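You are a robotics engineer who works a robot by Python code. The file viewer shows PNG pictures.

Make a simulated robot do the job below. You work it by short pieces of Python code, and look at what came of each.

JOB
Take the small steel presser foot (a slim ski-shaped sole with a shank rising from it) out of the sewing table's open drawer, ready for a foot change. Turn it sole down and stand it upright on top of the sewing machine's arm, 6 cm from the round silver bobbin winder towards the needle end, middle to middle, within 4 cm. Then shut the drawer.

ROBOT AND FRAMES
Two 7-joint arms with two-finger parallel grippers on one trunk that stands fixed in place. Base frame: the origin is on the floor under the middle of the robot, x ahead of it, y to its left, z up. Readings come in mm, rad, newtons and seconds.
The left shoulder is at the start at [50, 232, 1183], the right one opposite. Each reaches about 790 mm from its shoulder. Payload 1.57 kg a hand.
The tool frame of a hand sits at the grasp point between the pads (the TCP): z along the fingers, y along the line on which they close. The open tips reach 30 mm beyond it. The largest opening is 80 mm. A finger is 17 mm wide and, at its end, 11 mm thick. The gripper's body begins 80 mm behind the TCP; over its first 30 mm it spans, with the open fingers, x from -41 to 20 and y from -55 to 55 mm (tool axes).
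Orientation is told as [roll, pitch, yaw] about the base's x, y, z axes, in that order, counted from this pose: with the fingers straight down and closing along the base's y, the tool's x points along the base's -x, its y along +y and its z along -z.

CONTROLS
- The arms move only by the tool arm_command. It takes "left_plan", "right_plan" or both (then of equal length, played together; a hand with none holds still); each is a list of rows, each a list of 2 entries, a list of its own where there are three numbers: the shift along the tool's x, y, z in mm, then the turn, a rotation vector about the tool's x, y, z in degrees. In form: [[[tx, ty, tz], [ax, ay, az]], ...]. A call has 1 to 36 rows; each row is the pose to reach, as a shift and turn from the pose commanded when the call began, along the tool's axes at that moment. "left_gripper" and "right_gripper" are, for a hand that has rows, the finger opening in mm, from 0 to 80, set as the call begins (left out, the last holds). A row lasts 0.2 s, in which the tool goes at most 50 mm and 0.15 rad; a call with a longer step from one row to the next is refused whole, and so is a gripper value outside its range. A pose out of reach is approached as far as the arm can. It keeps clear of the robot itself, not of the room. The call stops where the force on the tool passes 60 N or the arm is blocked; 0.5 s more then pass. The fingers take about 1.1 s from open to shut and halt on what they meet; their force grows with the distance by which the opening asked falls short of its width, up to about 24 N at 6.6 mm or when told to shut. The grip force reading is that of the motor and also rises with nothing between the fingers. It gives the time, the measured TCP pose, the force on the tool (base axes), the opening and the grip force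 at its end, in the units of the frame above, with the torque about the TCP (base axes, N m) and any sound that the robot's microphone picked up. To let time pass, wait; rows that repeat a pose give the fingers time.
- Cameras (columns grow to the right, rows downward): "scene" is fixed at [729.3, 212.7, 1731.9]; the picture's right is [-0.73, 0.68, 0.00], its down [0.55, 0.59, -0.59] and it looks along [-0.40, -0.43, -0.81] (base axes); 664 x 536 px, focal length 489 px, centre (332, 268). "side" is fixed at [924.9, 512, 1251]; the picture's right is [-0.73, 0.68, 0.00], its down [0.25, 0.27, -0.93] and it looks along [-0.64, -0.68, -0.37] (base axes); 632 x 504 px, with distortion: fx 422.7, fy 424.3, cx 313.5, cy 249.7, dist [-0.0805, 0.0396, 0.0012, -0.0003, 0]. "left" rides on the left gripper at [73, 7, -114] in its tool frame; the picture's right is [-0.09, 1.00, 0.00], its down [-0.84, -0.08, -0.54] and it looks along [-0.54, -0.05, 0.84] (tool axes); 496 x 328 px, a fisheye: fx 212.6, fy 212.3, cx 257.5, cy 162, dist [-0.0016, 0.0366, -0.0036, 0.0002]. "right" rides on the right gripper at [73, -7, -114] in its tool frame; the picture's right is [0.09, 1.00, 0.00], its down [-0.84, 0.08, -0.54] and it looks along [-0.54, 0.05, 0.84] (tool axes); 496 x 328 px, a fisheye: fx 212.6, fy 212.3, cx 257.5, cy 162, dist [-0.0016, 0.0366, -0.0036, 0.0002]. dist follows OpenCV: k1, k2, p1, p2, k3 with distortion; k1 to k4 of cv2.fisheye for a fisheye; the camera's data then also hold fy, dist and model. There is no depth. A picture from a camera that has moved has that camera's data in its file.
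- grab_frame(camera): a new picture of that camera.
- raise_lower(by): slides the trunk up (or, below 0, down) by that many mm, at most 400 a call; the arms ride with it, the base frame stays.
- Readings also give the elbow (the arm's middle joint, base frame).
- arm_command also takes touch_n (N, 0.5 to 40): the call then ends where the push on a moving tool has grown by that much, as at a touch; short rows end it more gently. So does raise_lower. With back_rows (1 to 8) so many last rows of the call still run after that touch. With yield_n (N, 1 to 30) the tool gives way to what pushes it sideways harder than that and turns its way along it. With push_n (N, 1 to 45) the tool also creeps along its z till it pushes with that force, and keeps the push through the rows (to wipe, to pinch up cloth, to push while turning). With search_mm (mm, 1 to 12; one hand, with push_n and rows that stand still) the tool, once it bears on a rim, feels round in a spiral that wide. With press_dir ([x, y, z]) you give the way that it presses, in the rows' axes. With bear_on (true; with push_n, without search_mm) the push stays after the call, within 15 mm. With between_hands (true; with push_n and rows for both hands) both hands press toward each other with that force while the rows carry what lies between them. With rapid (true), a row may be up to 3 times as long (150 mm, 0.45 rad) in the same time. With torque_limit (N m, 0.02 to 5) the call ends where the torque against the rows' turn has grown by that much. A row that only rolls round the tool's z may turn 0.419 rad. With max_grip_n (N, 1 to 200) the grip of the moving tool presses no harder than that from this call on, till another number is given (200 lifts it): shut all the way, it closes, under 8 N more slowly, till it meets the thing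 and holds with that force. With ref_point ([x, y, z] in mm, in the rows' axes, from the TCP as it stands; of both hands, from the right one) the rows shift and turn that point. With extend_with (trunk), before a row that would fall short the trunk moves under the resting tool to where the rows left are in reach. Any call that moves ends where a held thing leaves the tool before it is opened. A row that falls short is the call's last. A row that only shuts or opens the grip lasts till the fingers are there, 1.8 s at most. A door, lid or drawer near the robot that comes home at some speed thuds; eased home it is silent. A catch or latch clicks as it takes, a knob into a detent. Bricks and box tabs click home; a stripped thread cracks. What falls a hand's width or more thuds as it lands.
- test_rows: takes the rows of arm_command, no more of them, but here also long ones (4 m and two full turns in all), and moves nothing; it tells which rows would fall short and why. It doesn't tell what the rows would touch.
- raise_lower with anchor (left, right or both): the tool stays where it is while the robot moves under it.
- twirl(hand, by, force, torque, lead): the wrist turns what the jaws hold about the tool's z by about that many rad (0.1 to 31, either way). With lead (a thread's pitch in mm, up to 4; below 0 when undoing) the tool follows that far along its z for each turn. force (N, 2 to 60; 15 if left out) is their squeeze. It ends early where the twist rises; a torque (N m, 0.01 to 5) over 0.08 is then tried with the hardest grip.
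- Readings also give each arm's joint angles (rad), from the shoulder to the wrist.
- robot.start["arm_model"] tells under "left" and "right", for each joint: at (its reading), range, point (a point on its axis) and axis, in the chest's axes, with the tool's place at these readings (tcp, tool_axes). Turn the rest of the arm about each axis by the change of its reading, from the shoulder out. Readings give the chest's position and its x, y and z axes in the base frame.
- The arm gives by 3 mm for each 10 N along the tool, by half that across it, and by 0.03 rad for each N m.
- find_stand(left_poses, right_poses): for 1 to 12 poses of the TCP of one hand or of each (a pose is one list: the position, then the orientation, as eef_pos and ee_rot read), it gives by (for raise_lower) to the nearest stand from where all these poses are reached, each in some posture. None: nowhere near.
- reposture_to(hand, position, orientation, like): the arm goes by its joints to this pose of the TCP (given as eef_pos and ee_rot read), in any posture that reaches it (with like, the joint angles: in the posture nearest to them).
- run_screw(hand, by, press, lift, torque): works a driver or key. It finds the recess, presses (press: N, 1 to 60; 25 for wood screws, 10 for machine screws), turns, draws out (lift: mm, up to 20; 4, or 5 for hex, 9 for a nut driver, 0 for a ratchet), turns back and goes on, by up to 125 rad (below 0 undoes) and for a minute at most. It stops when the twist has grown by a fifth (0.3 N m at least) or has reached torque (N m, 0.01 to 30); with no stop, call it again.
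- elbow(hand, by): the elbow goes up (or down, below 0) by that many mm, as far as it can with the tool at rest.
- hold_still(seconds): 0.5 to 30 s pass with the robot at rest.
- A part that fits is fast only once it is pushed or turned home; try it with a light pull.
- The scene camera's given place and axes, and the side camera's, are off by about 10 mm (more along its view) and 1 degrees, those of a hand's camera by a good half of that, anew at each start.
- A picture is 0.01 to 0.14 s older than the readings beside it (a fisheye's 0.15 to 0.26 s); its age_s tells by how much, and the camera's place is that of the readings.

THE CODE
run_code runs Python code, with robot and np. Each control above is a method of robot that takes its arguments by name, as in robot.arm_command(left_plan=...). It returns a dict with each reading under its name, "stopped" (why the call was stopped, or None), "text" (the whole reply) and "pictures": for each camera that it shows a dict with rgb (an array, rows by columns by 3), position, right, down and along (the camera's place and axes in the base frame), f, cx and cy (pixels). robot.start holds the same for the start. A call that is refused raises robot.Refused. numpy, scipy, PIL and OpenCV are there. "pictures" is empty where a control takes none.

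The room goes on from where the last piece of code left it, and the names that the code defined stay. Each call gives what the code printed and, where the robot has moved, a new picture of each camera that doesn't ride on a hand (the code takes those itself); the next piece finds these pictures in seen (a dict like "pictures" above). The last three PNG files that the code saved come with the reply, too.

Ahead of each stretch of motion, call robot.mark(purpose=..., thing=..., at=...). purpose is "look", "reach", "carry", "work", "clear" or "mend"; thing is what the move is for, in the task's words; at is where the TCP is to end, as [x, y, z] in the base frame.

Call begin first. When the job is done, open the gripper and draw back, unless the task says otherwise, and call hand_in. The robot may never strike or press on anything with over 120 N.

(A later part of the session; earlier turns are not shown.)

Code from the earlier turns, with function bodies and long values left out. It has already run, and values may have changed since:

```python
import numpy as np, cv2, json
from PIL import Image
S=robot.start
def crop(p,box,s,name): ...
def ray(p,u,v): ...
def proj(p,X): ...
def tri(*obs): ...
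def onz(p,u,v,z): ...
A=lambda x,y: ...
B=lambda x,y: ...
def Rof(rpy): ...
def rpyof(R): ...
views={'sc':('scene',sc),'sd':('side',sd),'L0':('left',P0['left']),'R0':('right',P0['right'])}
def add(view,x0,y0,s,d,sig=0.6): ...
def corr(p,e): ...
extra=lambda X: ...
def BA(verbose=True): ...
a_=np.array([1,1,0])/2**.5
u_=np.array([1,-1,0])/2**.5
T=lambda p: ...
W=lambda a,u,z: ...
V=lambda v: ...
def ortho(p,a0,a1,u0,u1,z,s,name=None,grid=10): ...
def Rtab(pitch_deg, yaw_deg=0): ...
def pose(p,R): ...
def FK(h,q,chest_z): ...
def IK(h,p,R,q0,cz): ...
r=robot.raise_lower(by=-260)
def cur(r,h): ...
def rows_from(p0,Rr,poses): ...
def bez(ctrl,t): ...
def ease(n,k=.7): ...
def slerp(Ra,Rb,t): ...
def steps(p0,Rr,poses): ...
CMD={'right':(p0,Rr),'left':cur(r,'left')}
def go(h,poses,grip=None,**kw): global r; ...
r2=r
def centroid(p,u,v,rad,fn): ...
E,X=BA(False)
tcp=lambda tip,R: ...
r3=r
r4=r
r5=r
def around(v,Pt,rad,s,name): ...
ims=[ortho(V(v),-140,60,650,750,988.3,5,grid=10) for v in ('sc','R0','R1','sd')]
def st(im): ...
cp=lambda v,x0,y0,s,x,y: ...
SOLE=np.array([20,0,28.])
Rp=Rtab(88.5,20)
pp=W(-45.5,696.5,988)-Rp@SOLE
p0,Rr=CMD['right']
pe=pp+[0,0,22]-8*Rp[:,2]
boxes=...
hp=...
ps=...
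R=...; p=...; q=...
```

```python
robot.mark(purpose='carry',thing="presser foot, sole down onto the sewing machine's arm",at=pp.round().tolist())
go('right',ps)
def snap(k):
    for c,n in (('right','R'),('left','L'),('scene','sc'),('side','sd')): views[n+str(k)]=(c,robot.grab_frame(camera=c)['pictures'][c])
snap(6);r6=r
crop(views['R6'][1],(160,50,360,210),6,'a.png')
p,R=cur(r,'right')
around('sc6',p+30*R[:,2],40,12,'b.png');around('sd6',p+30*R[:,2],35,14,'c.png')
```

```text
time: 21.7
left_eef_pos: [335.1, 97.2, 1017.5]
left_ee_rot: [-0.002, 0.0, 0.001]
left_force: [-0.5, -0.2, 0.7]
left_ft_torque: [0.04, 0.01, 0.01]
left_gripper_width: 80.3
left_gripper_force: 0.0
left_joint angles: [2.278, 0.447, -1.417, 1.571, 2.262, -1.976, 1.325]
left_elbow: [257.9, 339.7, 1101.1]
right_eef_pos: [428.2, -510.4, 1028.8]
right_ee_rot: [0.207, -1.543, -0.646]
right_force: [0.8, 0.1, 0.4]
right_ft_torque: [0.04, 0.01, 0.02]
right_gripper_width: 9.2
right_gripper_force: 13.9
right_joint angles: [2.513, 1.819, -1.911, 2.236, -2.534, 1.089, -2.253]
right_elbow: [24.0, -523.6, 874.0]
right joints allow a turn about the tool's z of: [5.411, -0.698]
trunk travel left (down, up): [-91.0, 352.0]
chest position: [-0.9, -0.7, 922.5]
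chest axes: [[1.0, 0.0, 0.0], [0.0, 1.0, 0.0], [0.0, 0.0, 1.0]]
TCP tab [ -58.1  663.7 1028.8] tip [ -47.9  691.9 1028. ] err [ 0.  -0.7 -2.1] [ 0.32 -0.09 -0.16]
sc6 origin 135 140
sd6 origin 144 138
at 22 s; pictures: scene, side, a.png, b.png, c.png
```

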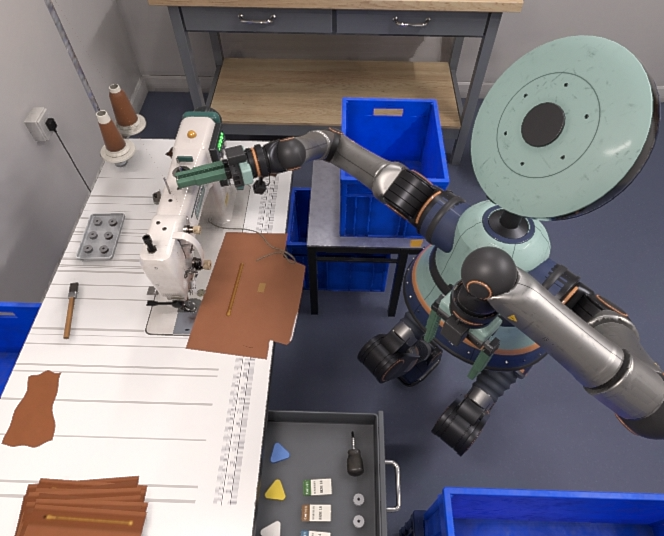

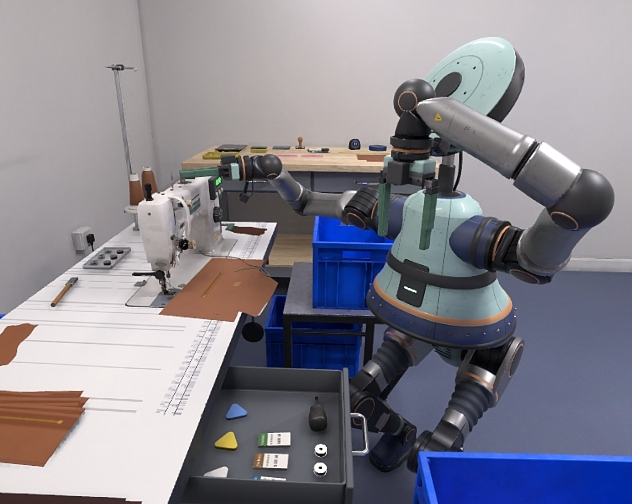

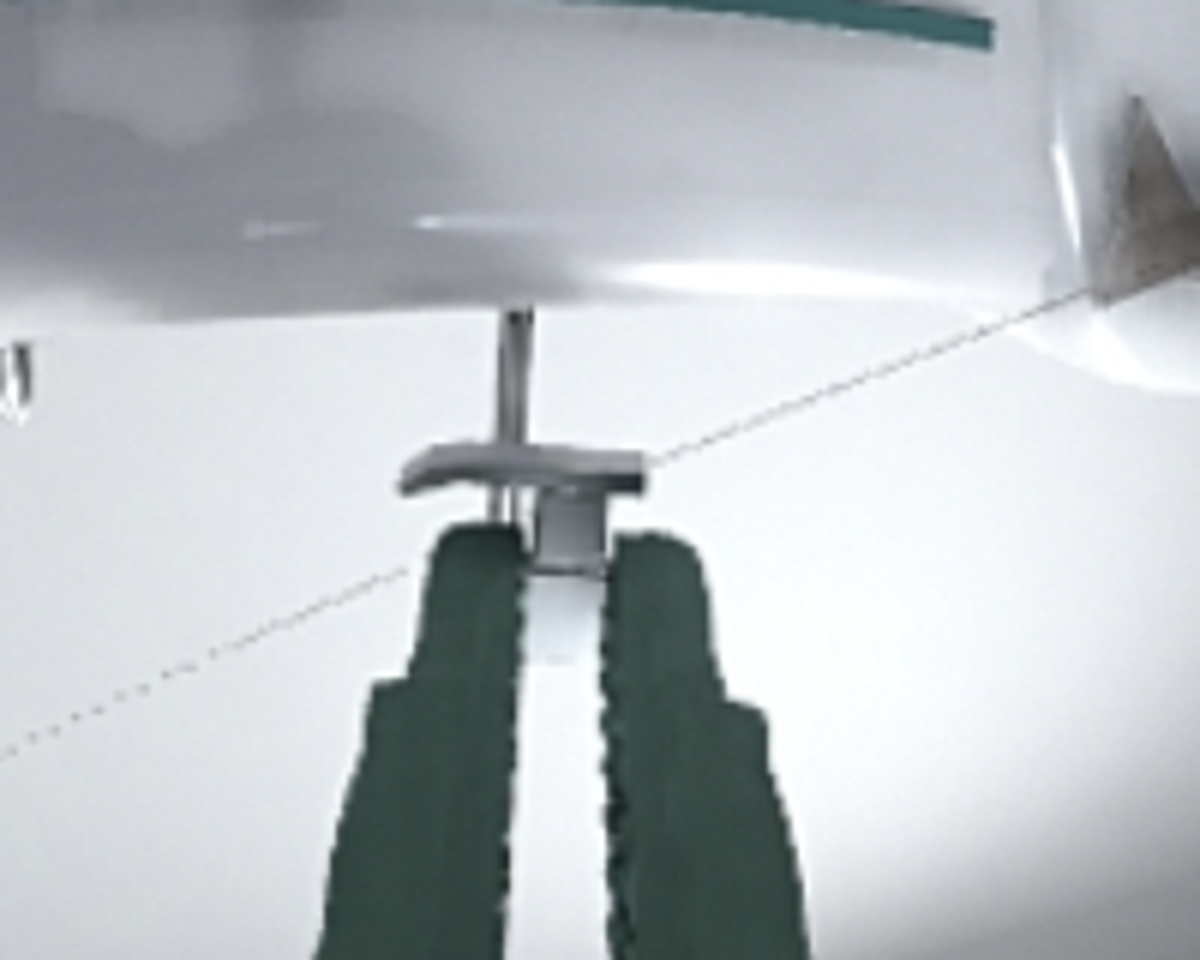

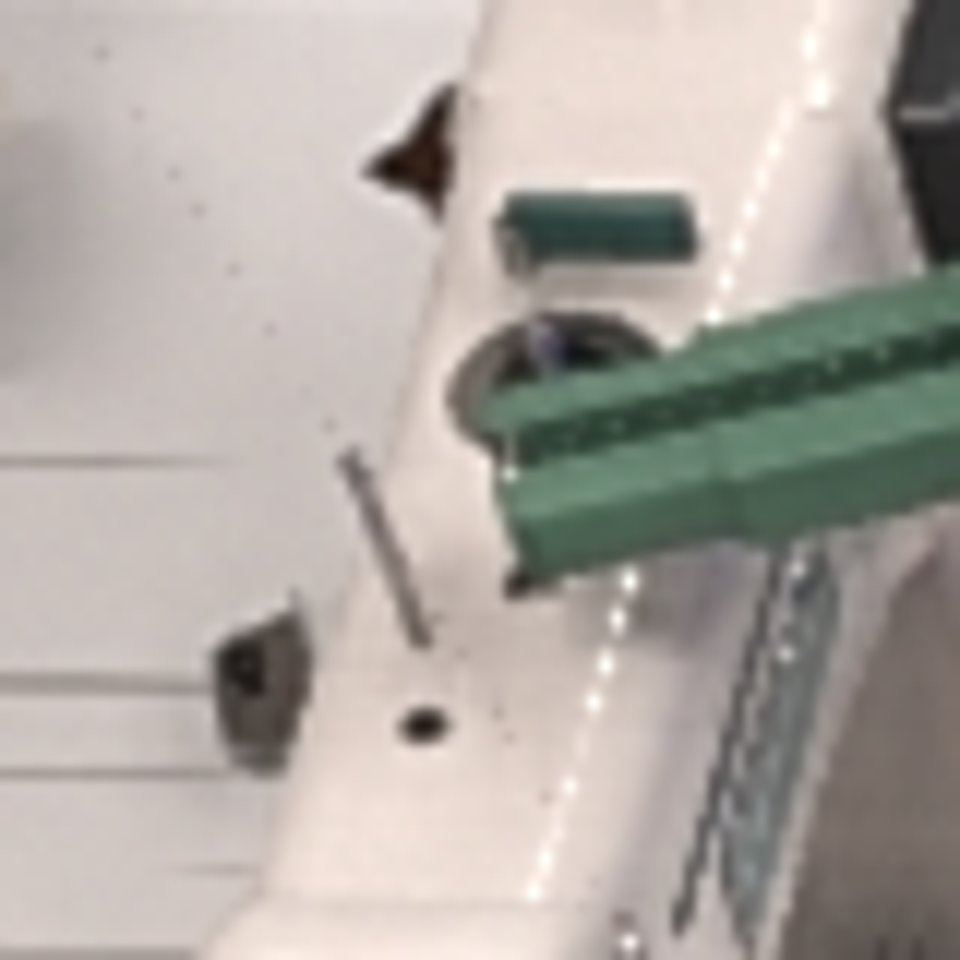

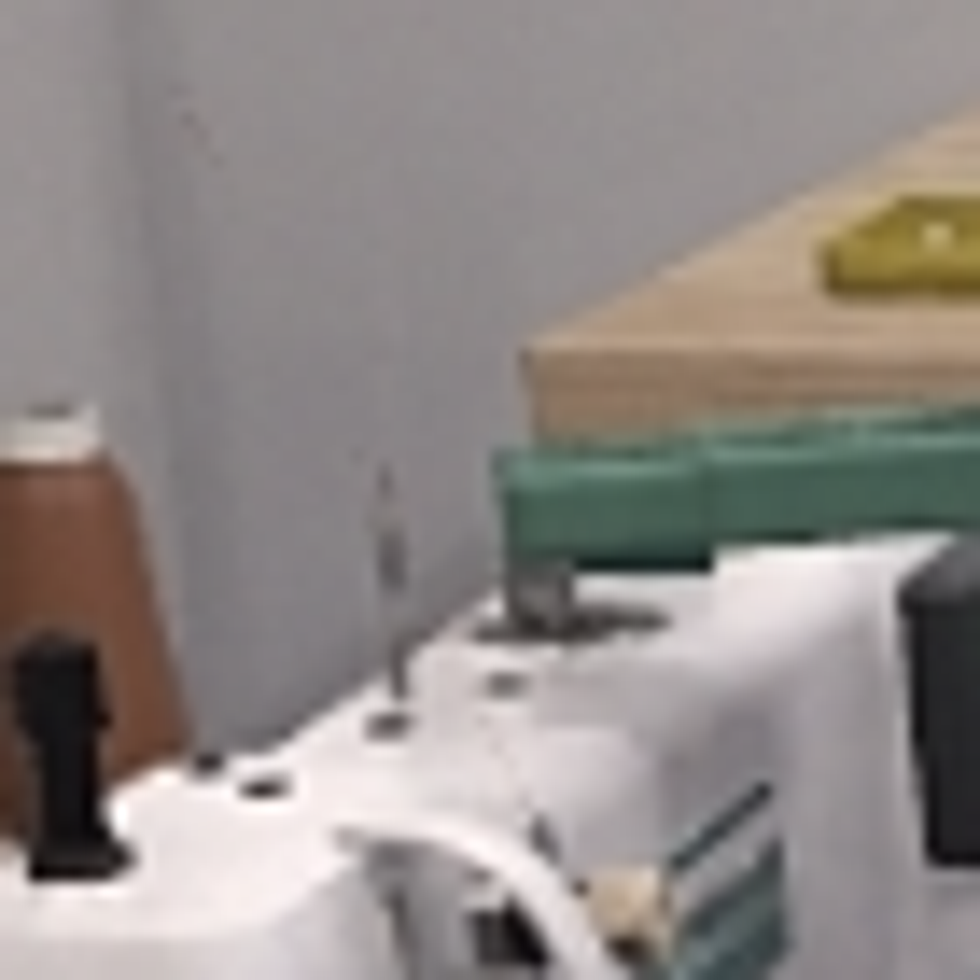

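```python
import itertools
def boxedges(p,R,xs,ys,zs):
    c=list(itertools.product(xs,ys,zs));return [(p+R@np.array(a),p+R@np.array(b)) for a,b in itertools.combinations(c,2) if sum(i!=j for i,j in zip(a,b))==1]
def overlay(v,Pt,rad,s,segs,name):
    u,w=np.round(proj(V(v),Pt)[0]).astype(int);o=np.array([u-rad,w-rad]);print(v,o)
    im=np.array(Image.fromarray(views[v][1]['rgb']).crop((u-rad,w-rad,u+rad,w+rad)).resize((2*rad*s,)*2,Image.BICUBIC))
    for col,ss in segs:
        for a,b in ss:
            q=((proj(V(v),[a,b])+.5-o)*s).round().astype(int);cv2.line(im,tuple(map(int,q[0])),tuple(map(int,q[1])),col,1,cv2.LINE_AA)
    Image.fromarray(im).save(name)
def foot(p,R): return boxedges(p,R,(17.5,20),(-15,7.3),(24,32))+boxedges(p,R,(-7,6),(-5,5),(25.5,31))
def fing(p,R,w): return boxedges(p,R,(-8.5,8.5),(w/2,w/2+11),(-10,30))+boxedges(p,R,(-8.5,8.5),(-w/2,-w/2-11),(-10,30))
p,R=cur(r6,'right')
segs=[((255,0,0),fing(p,R,9.2)),((0,0,255),foot(p,R)),((0,200,255),[(X['pinb'],X['pint']),(X['wind'],X['wind']+[0,0,16])]),((255,0,255),boxedges(pp,Rp,(19.9,20),(-15,7.3),(24,32)))]
overlay('sc6',p+30*R[:,2]-[0,0,20],28,16,segs,'a.png');overlay('sd6',p+30*R[:,2]-[0,0,20],25,18,segs,'b.png');overlay('R6',p+30*R[:,2]-[0,0,20],100,5,segs,'c.png')
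```

```text
sc6 [150 159]
sd6 [155 155]
R6 [155  22]
at 22 s; pictures: a.png, b.png, c.png
```

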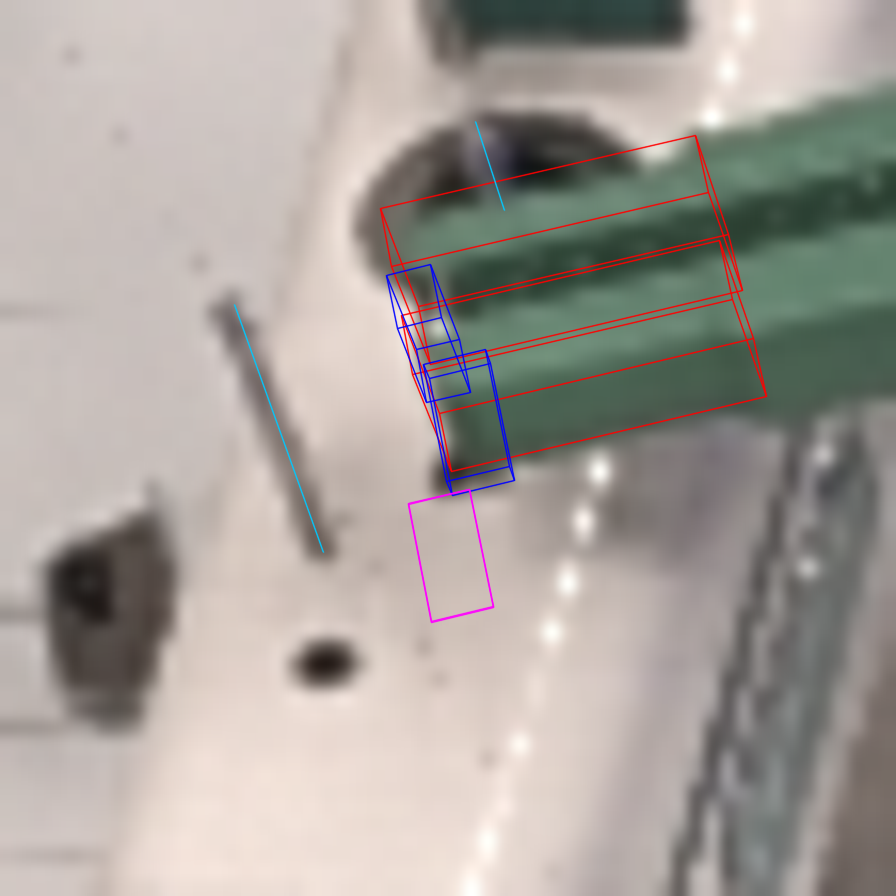

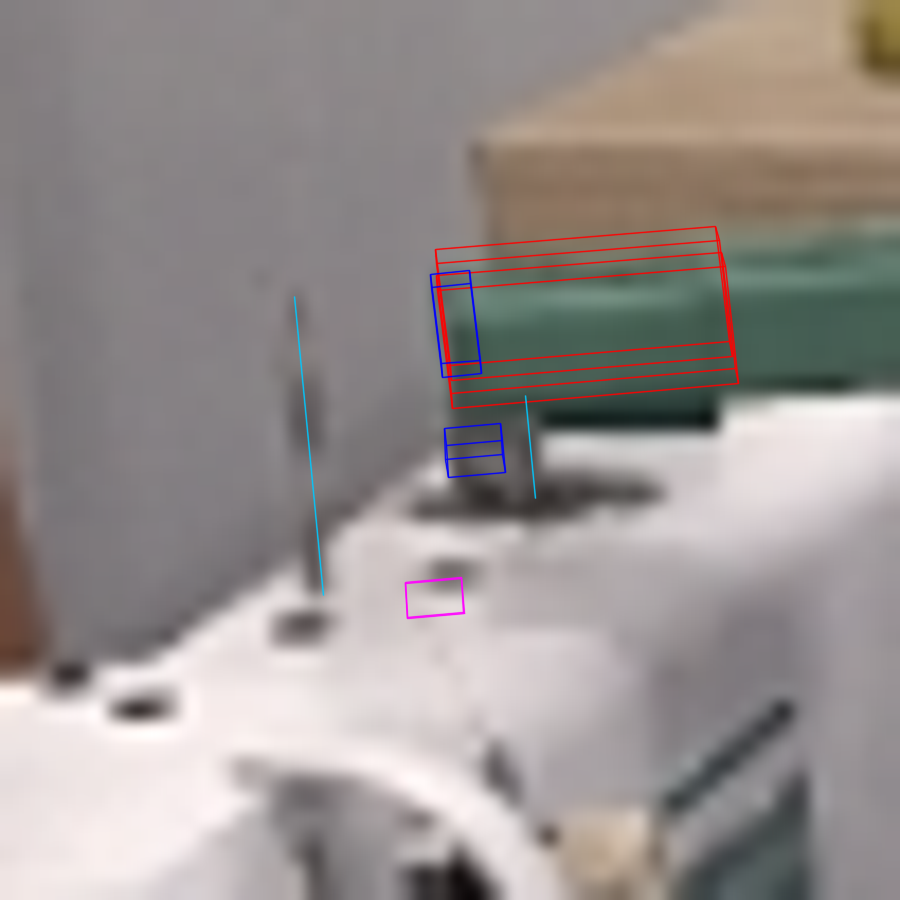

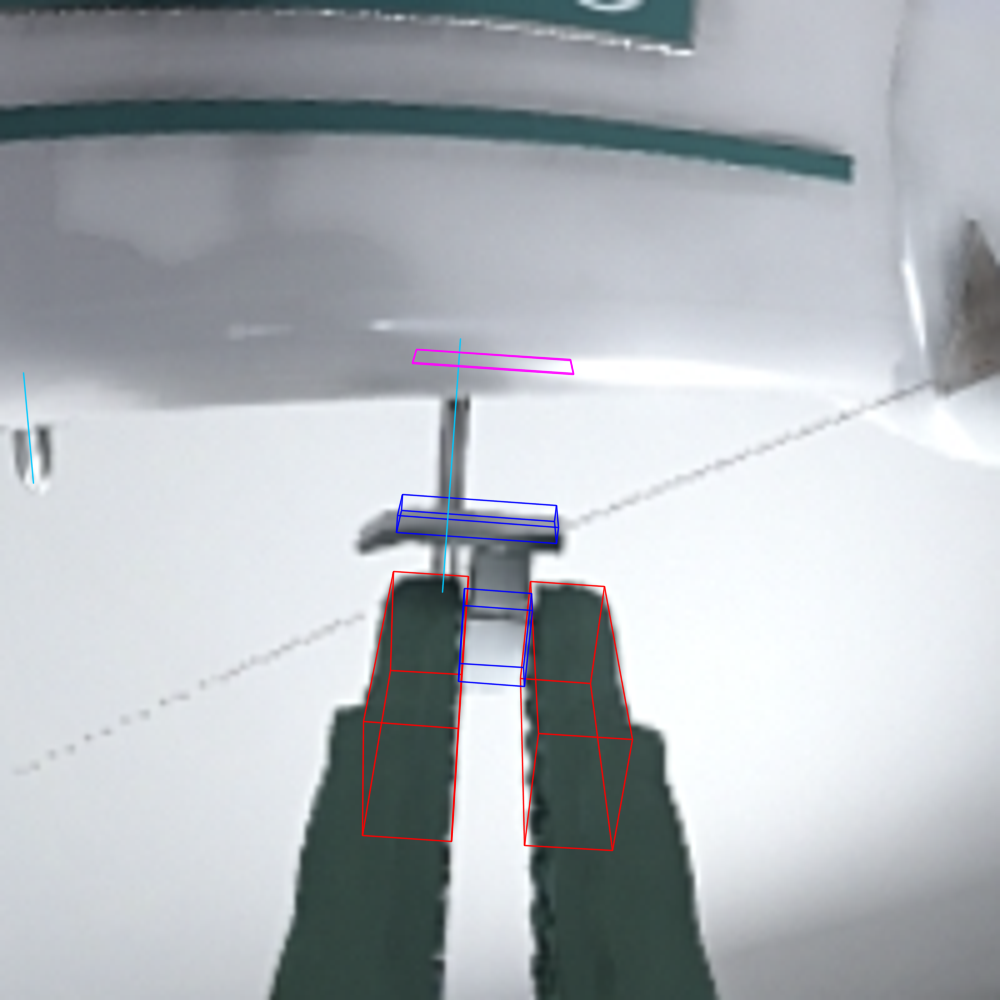

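```python
for v,rr in (('R0',S),('R2',r2),('R3',r3),('R4',r4),('R5',r5),('R6',r6)):
    p,R=cur(rr,'right');c=views[v][1]
    print(v,(R.T@(c['position']-p)).round(1),(R.T@c['along']).round(3),(R.T@c['right']).round(3))
c=robot.grab_frame(camera='right');print(c['text'],c['pictures']['right']['position'],views['R6'][1]['position'])
a=[np.array(Image.fromarray(views[v][1]['rgb']).crop((220,115,280,170)).resize((600,550),Image.BICUBIC)) for v in('R5','R6')]
Image.fromarray(np.hstack(a)).save('a.png')
```

```text
R0 [  72.3   -6.  -114.3] [-0.539  0.049  0.841] [0.092 0.996 0.001]
R2 [  72.8   -6.1 -115.1] [-0.539  0.049  0.841] [0.093 0.996 0.001]
R3 [  73.1   -5.8 -115.5] [-0.539  0.049  0.841] [0.093 0.996 0.002]
R4 [  73.3   -6.1 -115.3] [-0.541  0.05   0.839] [0.093 0.996 0.001]
R5 [  74.1   -7.2 -114.7] [-0.54   0.051  0.84 ] [ 0.092  0.996 -0.001]
R6 [  72.2   -6.1 -114.9] [-0.539  0.05   0.841] [0.093 0.996 0.001]
taken [ 320.  -465.9  959.7] [ 320.  -465.9  959.7]
at 22 s; pictures: a.png
```

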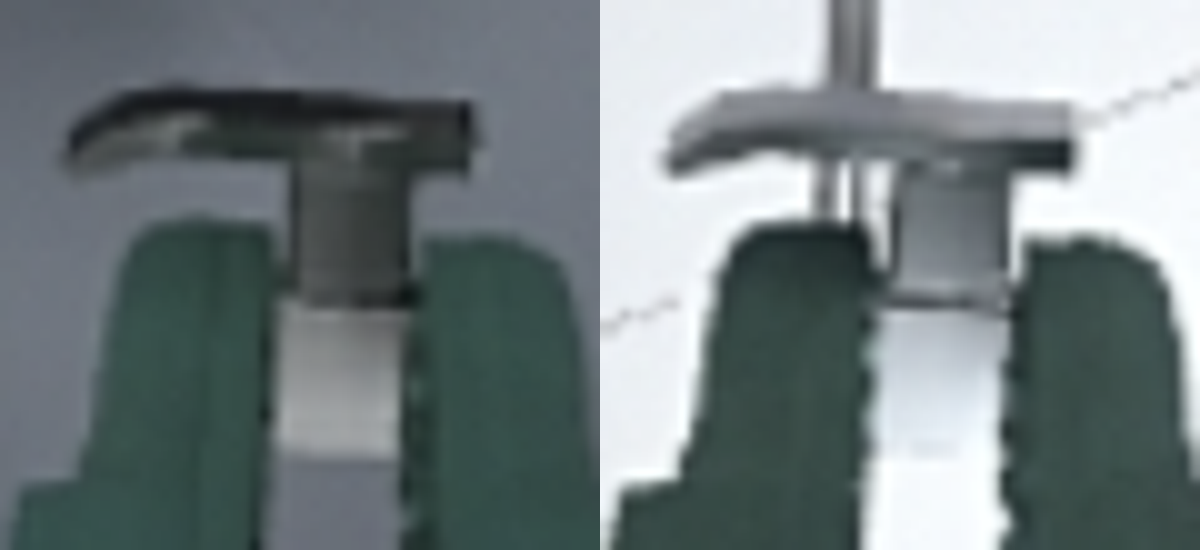

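```python
SOLE=np.array([19,0,28.])
pp=W(-45,697.5,987.5)-Rp@SOLE
CMD['right']=cur(r6,'right');p0,Rr=CMD['right']
p1=pp+[0,0,4]
ps=[(bez([p0,p1+[0,0,10],p1],t),slerp(Rr,Rp,t)) for t in ease(6,.5)]+[(p1-[0,0,.6*k],Rp) for k in range(1,19)]
robot.mark(purpose='carry',thing="presser foot, sole down onto the sewing machine's arm",at=pp.round().tolist())
go('right',ps,touch_n=2)
snap(7);r7=r
p,R=cur(r,'right');print('sole',T(p+R@SOLE))
crop(views['R7'][1],(200,80,320,180),9,'a.png')
around('sc7',p+30*R[:,2],28,16,'b.png');around('sd7',p+30*R[:,2],25,18,'c.png')
```

```text
time: 24.8
left_eef_pos: [335.1, 97.3, 1017.4]
left_ee_rot: [-0.002, 0.0, 0.001]
left_force: [0.3, -0.8, 0.3]
left_ft_torque: [-0.02, 0.01, -0.01]
left_gripper_width: 80.3
left_gripper_force: 0.0
left_joint angles: [2.278, 0.447, -1.417, 1.571, 2.262, -1.976, 1.325]
left_elbow: [257.9, 339.7, 1101.1]
right_eef_pos: [436.2, -513.2, 1009.3]
right_ee_rot: [-0.252, -1.548, -0.188]
right_force: [0.4, 0.1, 0.6]
right_ft_torque: [-0.02, -0.02, -0.01]
right_gripper_width: 9.2
right_gripper_force: 14.2
right_joint angles: [2.468, 1.84, -1.953, 2.238, -2.618, 1.028, -2.208]
right_elbow: [16.5, -522.7, 870.3]
right joints allow a turn about the tool's z of: [5.411, -0.873]
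trunk travel left (down, up): [-91.0, 352.0]
chest position: [-0.9, -0.7, 922.5]
chest axes: [[1.0, 0.0, 0.0001], [0.0, 1.0, -0.0001], [-0.0001, 0.0001, 1.0]]
stopped in row 13 (right hand): the force on the tool changed by as much as was asked; the commanded pose now lies on the row's line, as far along as the tool got
TCP tab [ -54.4  671.3 1009.3] tip [ -44.3  699.5 1008.6] err [-0.3  0.2  8.9] [-0.39 -0.07 -0.21]
sole [-45.2 697.3 989.7]
sc7 origin 146 160
sd7 origin 152 155
at 25 s; pictures: scene, side, a.png, b.png, c.png
```

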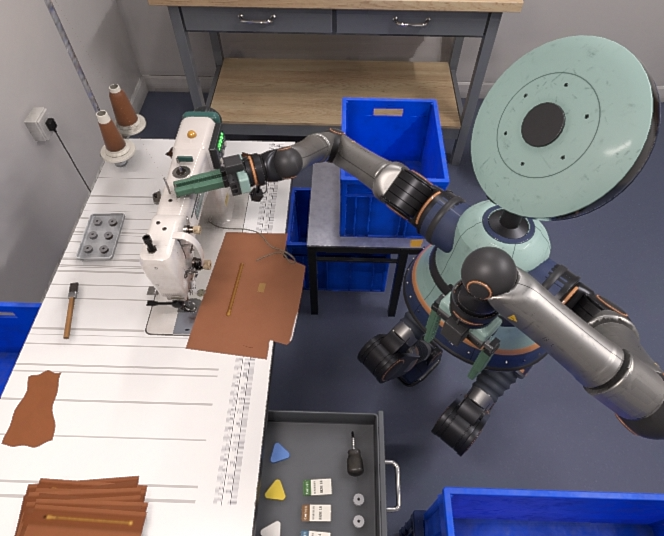

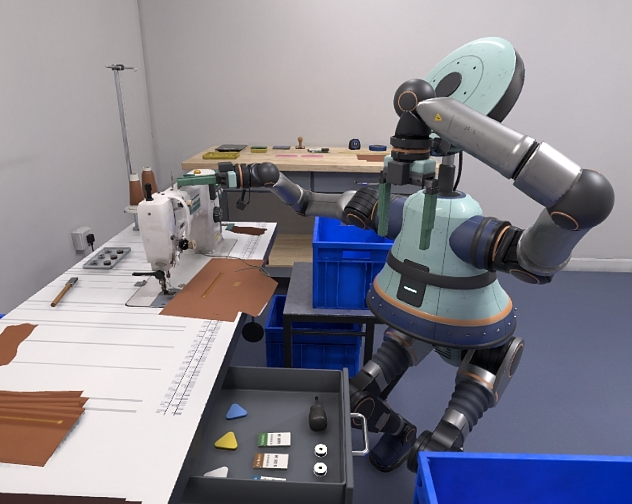

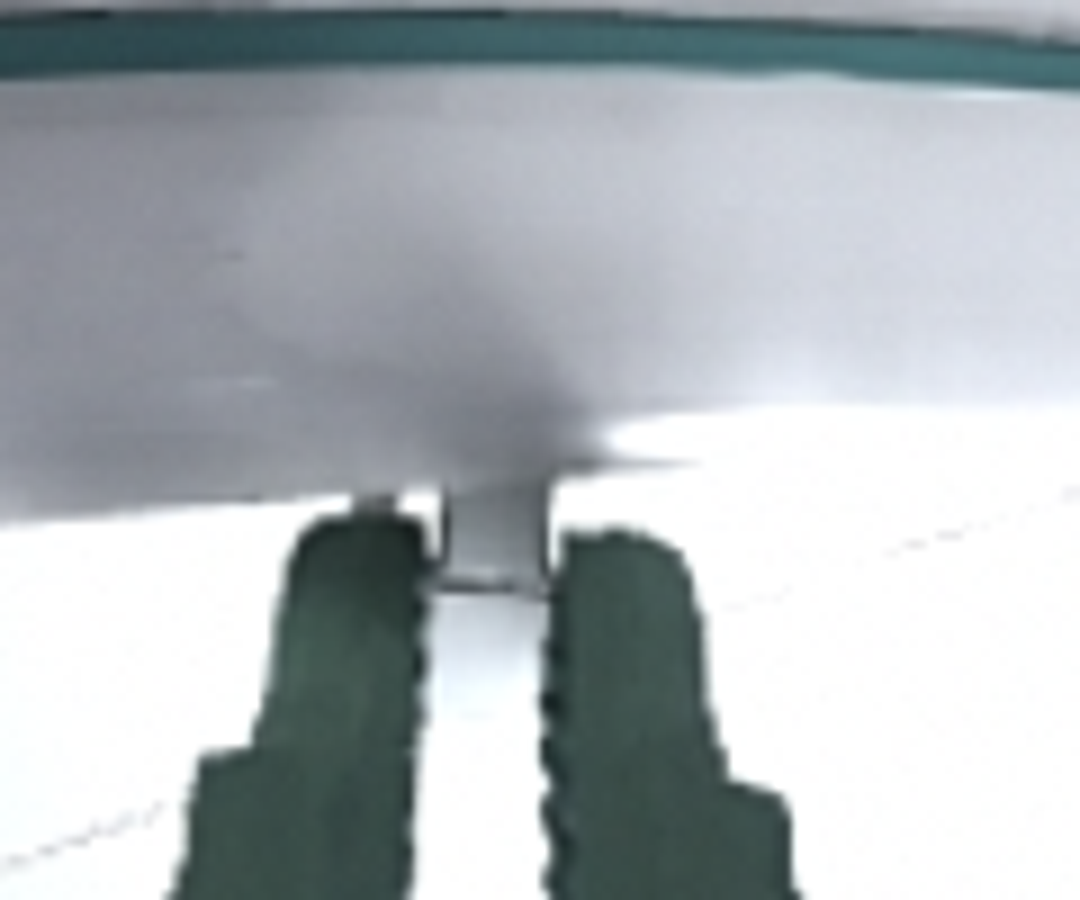

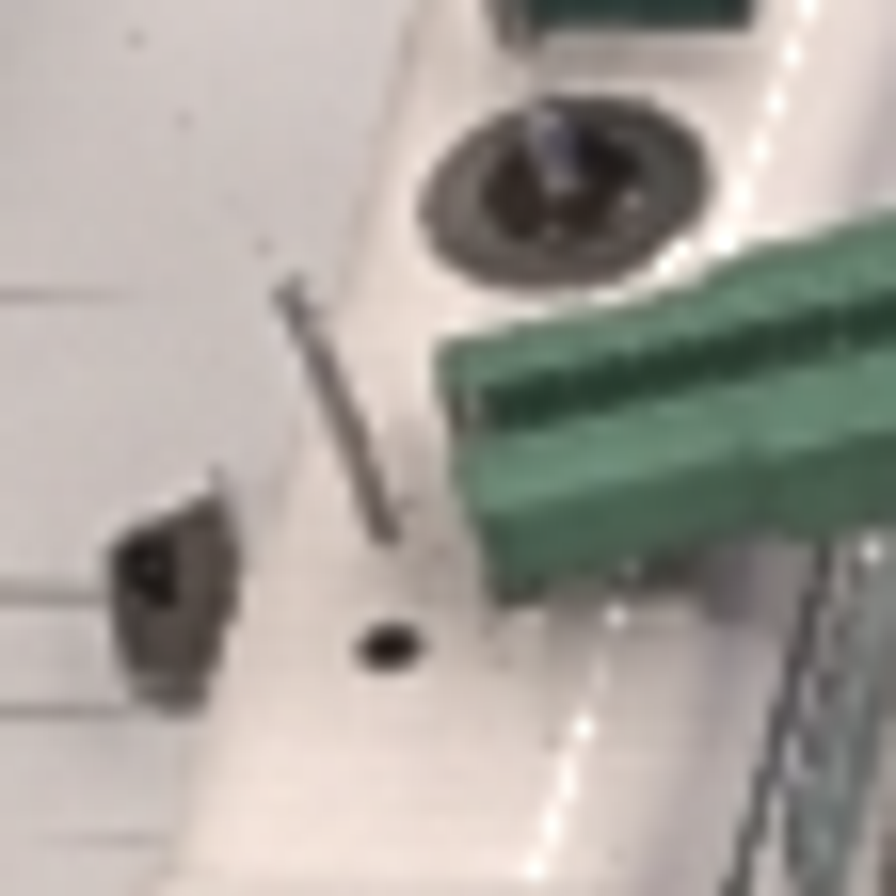

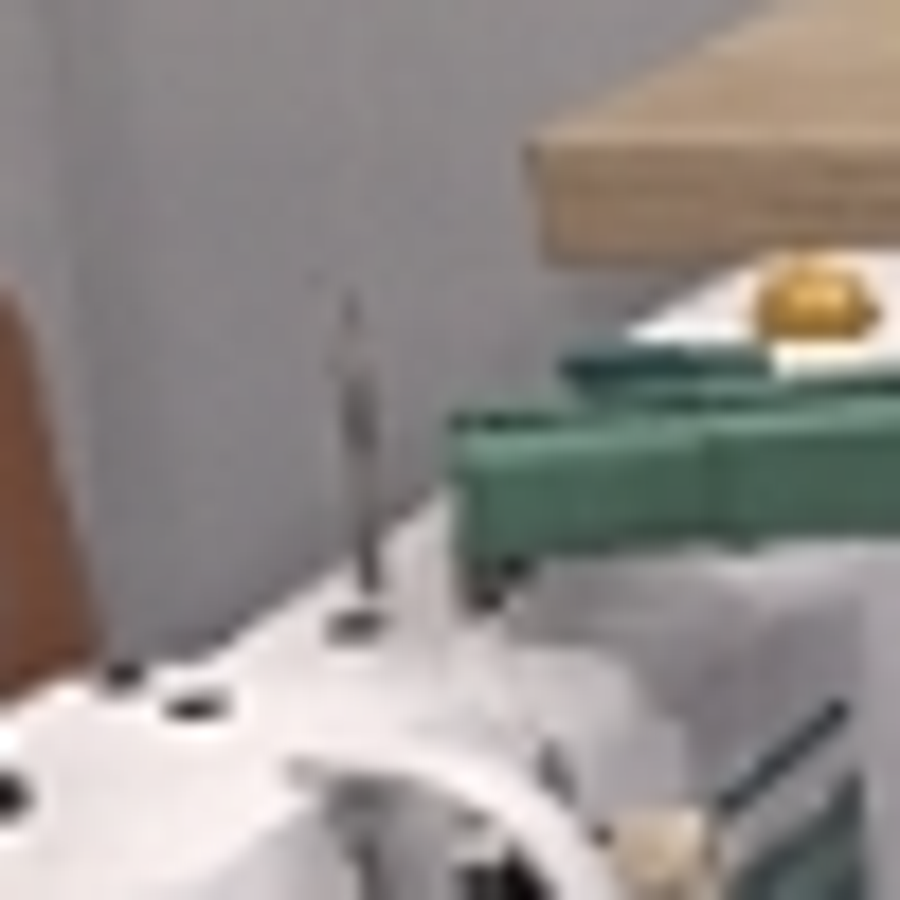

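```python
p0,Rr=CMD['right']
go('right',[(p0-[0,0,.5],Rr)]*3)
```

```text
time: 25.4
left_eef_pos: [335.0, 97.3, 1017.5]
left_ee_rot: [-0.002, 0.0, 0.001]
left_force: [0.5, -0.7, 0.7]
left_mean force: [0.34, -0.32, 0.22]
left_ft_torque: [0.0, 0.0, -0.01]
left_gripper_width: 80.3
left_gripper_force: 0.0
left_joint angles: [2.278, 0.447, -1.417, 1.571, 2.262, -1.976, 1.325]
left_elbow: [255.6, 339.8, 1101.2]
right_eef_pos: [436.1, -513.2, 1009.2]
right_ee_rot: [-0.28, -1.55, -0.154]
right_force: [-0.4, 0.2, 0.9]
right_mean force: [0.08, -0.14, 1.66]
right_ft_torque: [-0.03, -0.05, -0.01]
right_gripper_width: 9.2
right_gripper_force: 13.8
right_joint angles: [2.466, 1.841, -1.955, 2.238, -2.621, 1.026, -2.204]
right_elbow: [16.5, -522.7, 870.3]
right joints allow a turn about the tool's z of: [5.411, -0.873]
trunk travel left (down, up): [-91.0, 352.0]
chest position: [-1.0, -0.6, 922.5]
chest axes: [[1.0, 0.0, 0.0001], [0.0, 1.0, -0.0001], [-0.0001, 0.0001, 1.0]]
TCP tab [ -54.5  671.3 1009.2] tip [ -44.2  699.4 1008.6] err [-0.1  0.   0.4] [-0.05 -0.11  0.34]
at 25 s; pictures: scene, side
```

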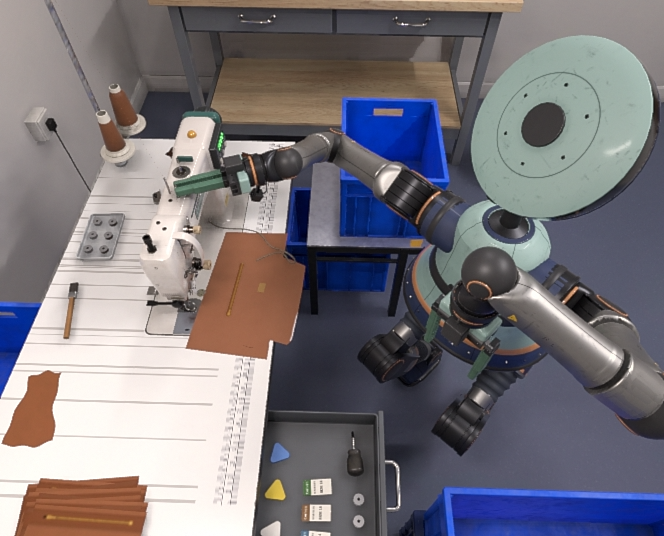

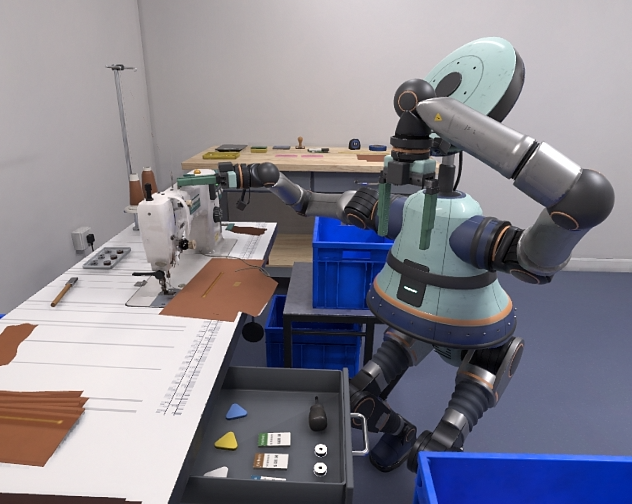

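```python
p0,Rr=CMD['right']
robot.mark(purpose='clear',thing='presser foot',at=p0.round().tolist())
go('right',[(p0,Rr)]*2,grip=19)
snap(8);r8=r
p,R=cur(r,'right')
crop(views['R8'][1],(200,80,320,180),9,'a.png')
around('sc8',p+30*R[:,2],28,16,'b.png');around('sd8',p+30*R[:,2],25,18,'c.png')
```

```text
time: 26.2
left_eef_pos: [335.1, 97.2, 1017.5]
left_ee_rot: [-0.002, 0.0, 0.001]
left_force: [0.2, -0.1, 0.5]
left_mean force: [-0.01, -0.21, -0.06]
left_ft_torque: [0.01, 0.0, 0.02]
left_gripper_width: 80.3
left_gripper_force: 0.1
left_joint angles: [2.278, 0.447, -1.417, 1.569, 2.262, -1.976, 1.325]
left_elbow: [256.0, 341.3, 1101.7]
right_eef_pos: [437.3, -513.4, 1007.9]
right_ee_rot: [-0.152, -1.545, -0.281]
right_force: [-0.1, -0.2, -0.3]
right_mean force: [0.0, -0.18, 0.68]
right_ft_torque: [0.02, 0.0, -0.01]
right_gripper_width: 19.0
right_gripper_force: 0.1
right_joint angles: [2.466, 1.841, -1.95, 2.236, -2.606, 1.025, -2.215]
right_elbow: [16.5, -522.7, 870.3]
right joints allow a turn about the tool's z of: [5.411, -0.873]
trunk travel left (down, up): [-91.0, 352.0]
chest position: [-0.9, -0.7, 922.5]
chest axes: [[1.0, 0.0, 0.0], [0.0, 1.0, 0.0], [0.0, 0.0, 1.0]]
TCP tab [ -53.8  672.2 1007.9] tip [ -43.5  700.4 1007.1] err [ 1.1 -0.2 -0.9] [0.18 0.13 0.4 ]
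sc8 origin 145 161
sd8 origin 151 156
at 26 s; pictures: scene, side, a.png, b.png, c.png
```

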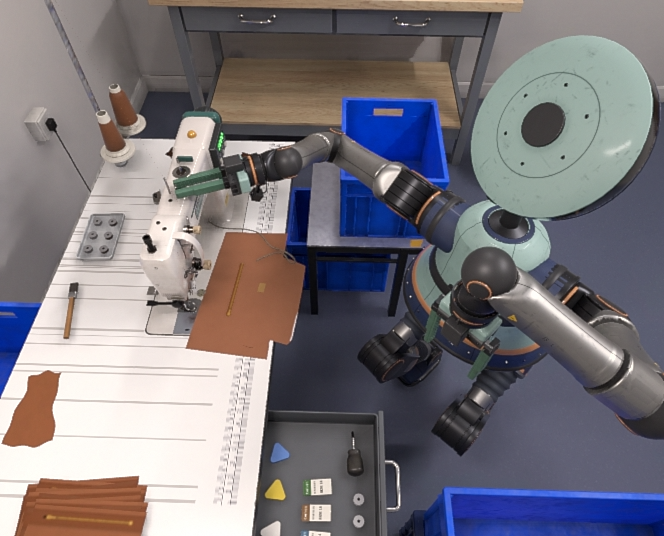

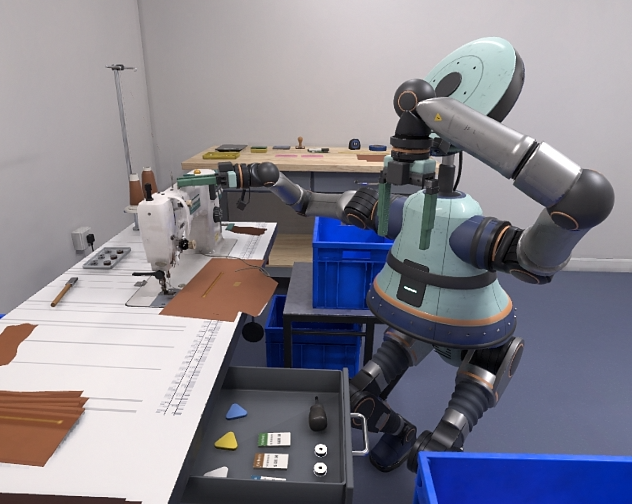

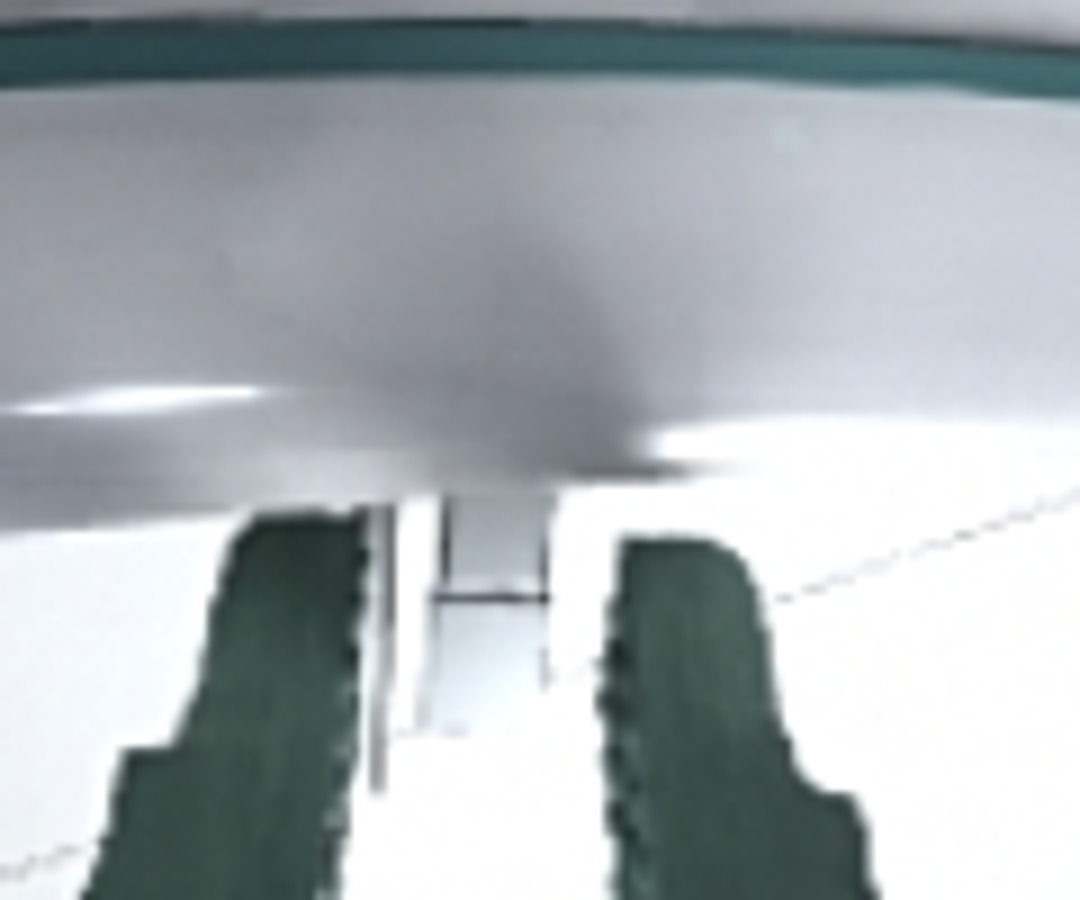

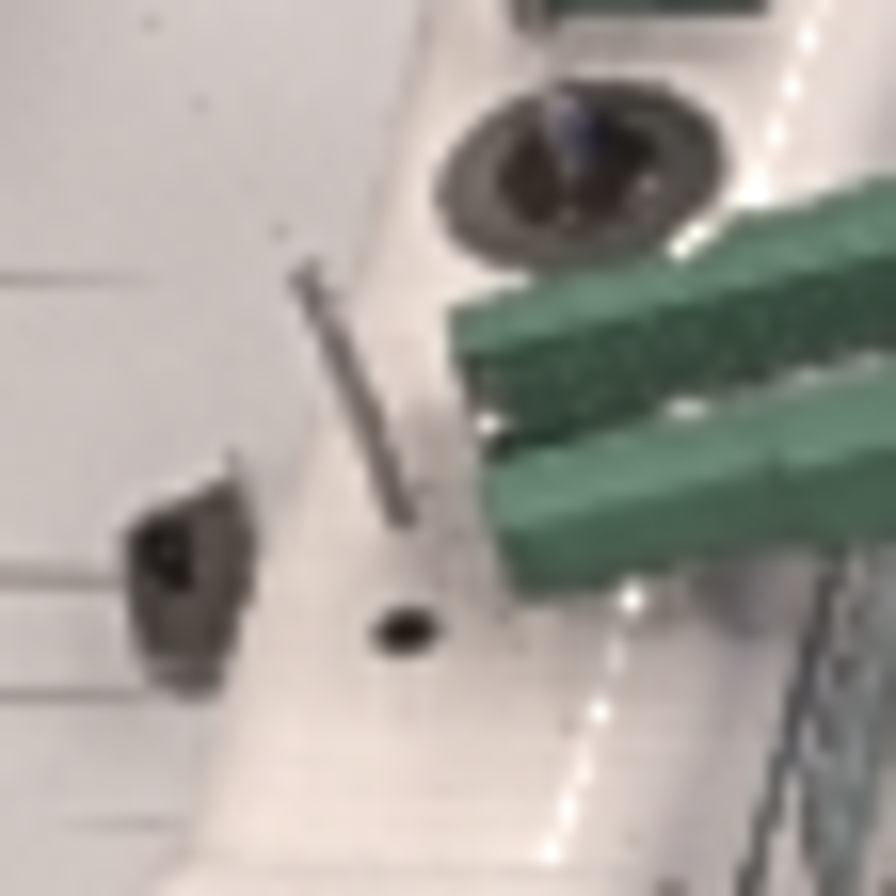

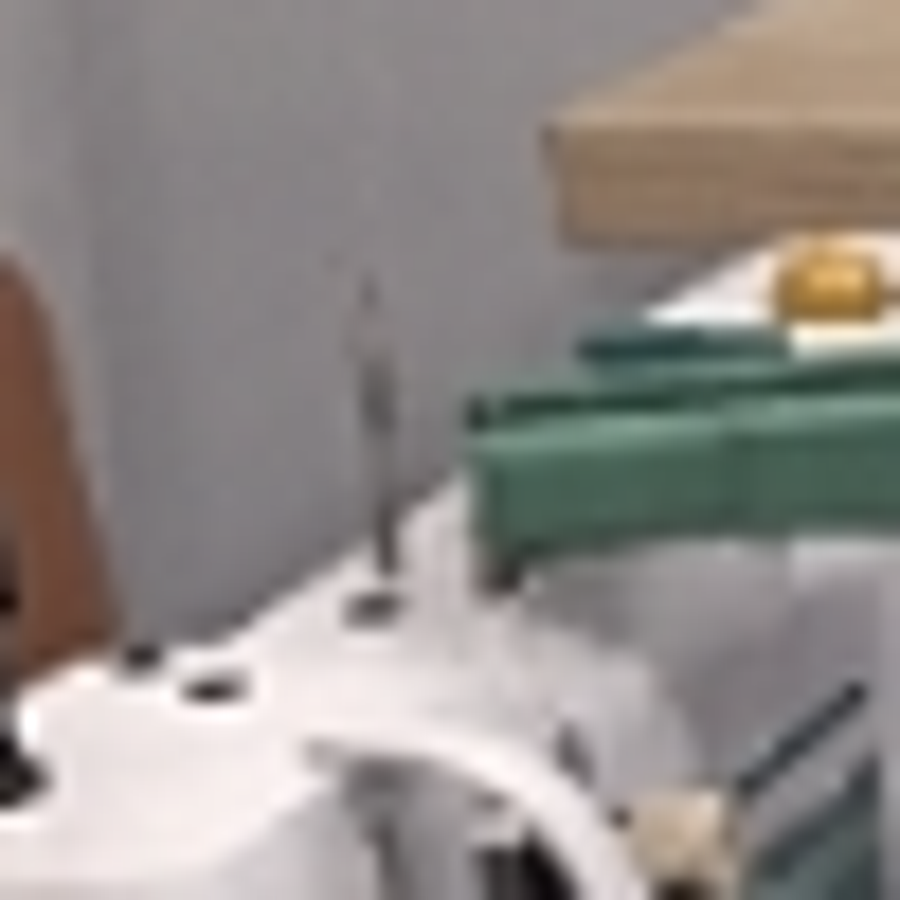

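```python
for n in ['h1','h2','fc1','fc2','lc']: print(n,T(X[n]))
print('bar',T(onz(*cp('sc',255,400,6,862,520),X['h1'][2])),'front outer top',T(onz(*cp('sc',255,400,6,783,520),X['fc1'][2])))
print('table edge',T(onz(V('sc'),266.5,410,748)))
Rd=Rtab(62);tipc=W(439,248,680);pd=tcp(tipc,Rd)-25*Rd[:,2]
CMD['left']=cur(r,'left');pl,Rl=CMD['left']
N=20
psl=[(bez([pl,pl+W(70,-10,-80),pd-60*Rd[:,2]+[0,0,60],pd],t),slerp(Rl,Rd,min(1,t/.92))) for t in ease(N,.8)]
p0,Rr=CMD['right']
pe=p0-85*Rr[:,2]+[0,0,60]
psr=[(bez([p0,p0-45*Rr[:,2]+[0,0,6],pe],t),Rr) for t in ease(10,.9)];psr+=[psr[-1]]*(N-10)
push=[(tcp(tipc+u_*d,Rd),Rd) for d in (0,50,100,150,200,250,280,310)]
print(steps(pl,Rl,psl),robot.test_rows(left_plan=rows_from(pl,Rl,psl+push),right_plan=rows_from(p0,Rr,psr+[psr[-1]]*8))['text'])
q=np.array(r['left_joint angles'])
for i,(p,R) in enumerate(psl+push):
    q,e=IK('left',p,R,q,923)
    if i%2==1: print(i,T(p+30*R[:,2]),q.round(2),round(e,1),T(FK('left',q,923)[2][3]),'low',min((p+R@h)[2] for h in hp[:-2]).round())
crop(views['L8'][1],(100,50,400,260),4,'a.png')
```

```text
h1 [397.7 227.2 670.6]
h2 [482.1 227.  670.6]
fc1 [301.1 256.7 704.8]
fc2 [578.  256.8 704.1]
lc [-145.1  653.6  747.4]
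bar [441.7 223.9 670.6] front outer top [449.7 253.9 704.8]
table edge [321.2 495.9 748. ]
(np.float64(26.071978014802298), 0.09966176498049766) every row is in reach
1 [315.1 168.4 977. ] [ 2.26  0.5  -1.41  1.64  2.21 -1.93  1.29] 0.0 [ 432.2  -71.5 1095.2] low 1085.0
3 [332.6 168.8 955.6] [ 2.21  0.6  -1.4   1.78  2.12 -1.85  1.22] 0.0 [ 448.1  -93.3 1078. ] low 1059.0
5 [355.2 169.7 924. ] [ 2.14  0.75 -1.39  1.96  1.99 -1.72  1.13] 0.0 [ 465.9 -125.4 1049.9] low 1017.0
7 [379.4 172.1 884.2] [ 2.04  0.93 -1.4   2.15  1.82 -1.54  1.  ] 0.0 [ 478.3 -167.  1012. ] low 957.0
9 [401.8 176.8 839.9] [ 1.89  1.13 -1.44  2.3   1.6  -1.3   0.85] 0.0 [ 477.9 -214.1  971.1] low 888.0
11 [419.6 184.7 795.8] [ 1.72  1.29 -1.53  2.38  1.37 -0.99  0.68] 0.0 [ 465.8 -254.9  939. ] low 820.0
13 [431.2 195.7 756.5] [ 1.56  1.37 -1.64  2.36  1.14 -0.66  0.55] 0.0 [ 455.5 -275.6  920.6] low 757.0
15 [436.8 208.5 725.4] [ 1.41  1.37 -1.71  2.28  0.94 -0.38  0.5 ] 0.0 [ 454.8 -276.   908.1] low 707.0
17 [438.7 219.5 703.2] [ 1.29  1.32 -1.68  2.21  0.76 -0.26  0.57] 0.0 [ 459.4 -265.9  895.5] low 678.0
19 [439.  225.9 691.7] [ 1.23  1.29 -1.65  2.18  0.68 -0.26  0.62] 0.0 [ 462.4 -258.2  887.6] low 667.0
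21 [439. 298. 680.] [ 1.19  1.03 -1.58  2.    0.63 -0.34  0.7 ] 0.0 [ 481.7 -188.1  860.3] low 655.0
23 [439. 398. 680.] [ 1.28  0.69 -1.61  1.68  0.72 -0.36  0.68] 0.0 [483.5 -89.5 852.9] low 655.0
25 [439. 498. 680.] [ 1.41  0.34 -1.76  1.23  1.01 -0.24  0.54] 0.0 [453.8  12.4 873. ] low 655.0
27 [439. 558. 680.] [ 1.34  0.09 -1.62  0.82  1.58 -0.28 -0.14] 0.1 [407.6  69.  854.6] low 655.0
at 26 s; pictures: scene, side, a.png
```

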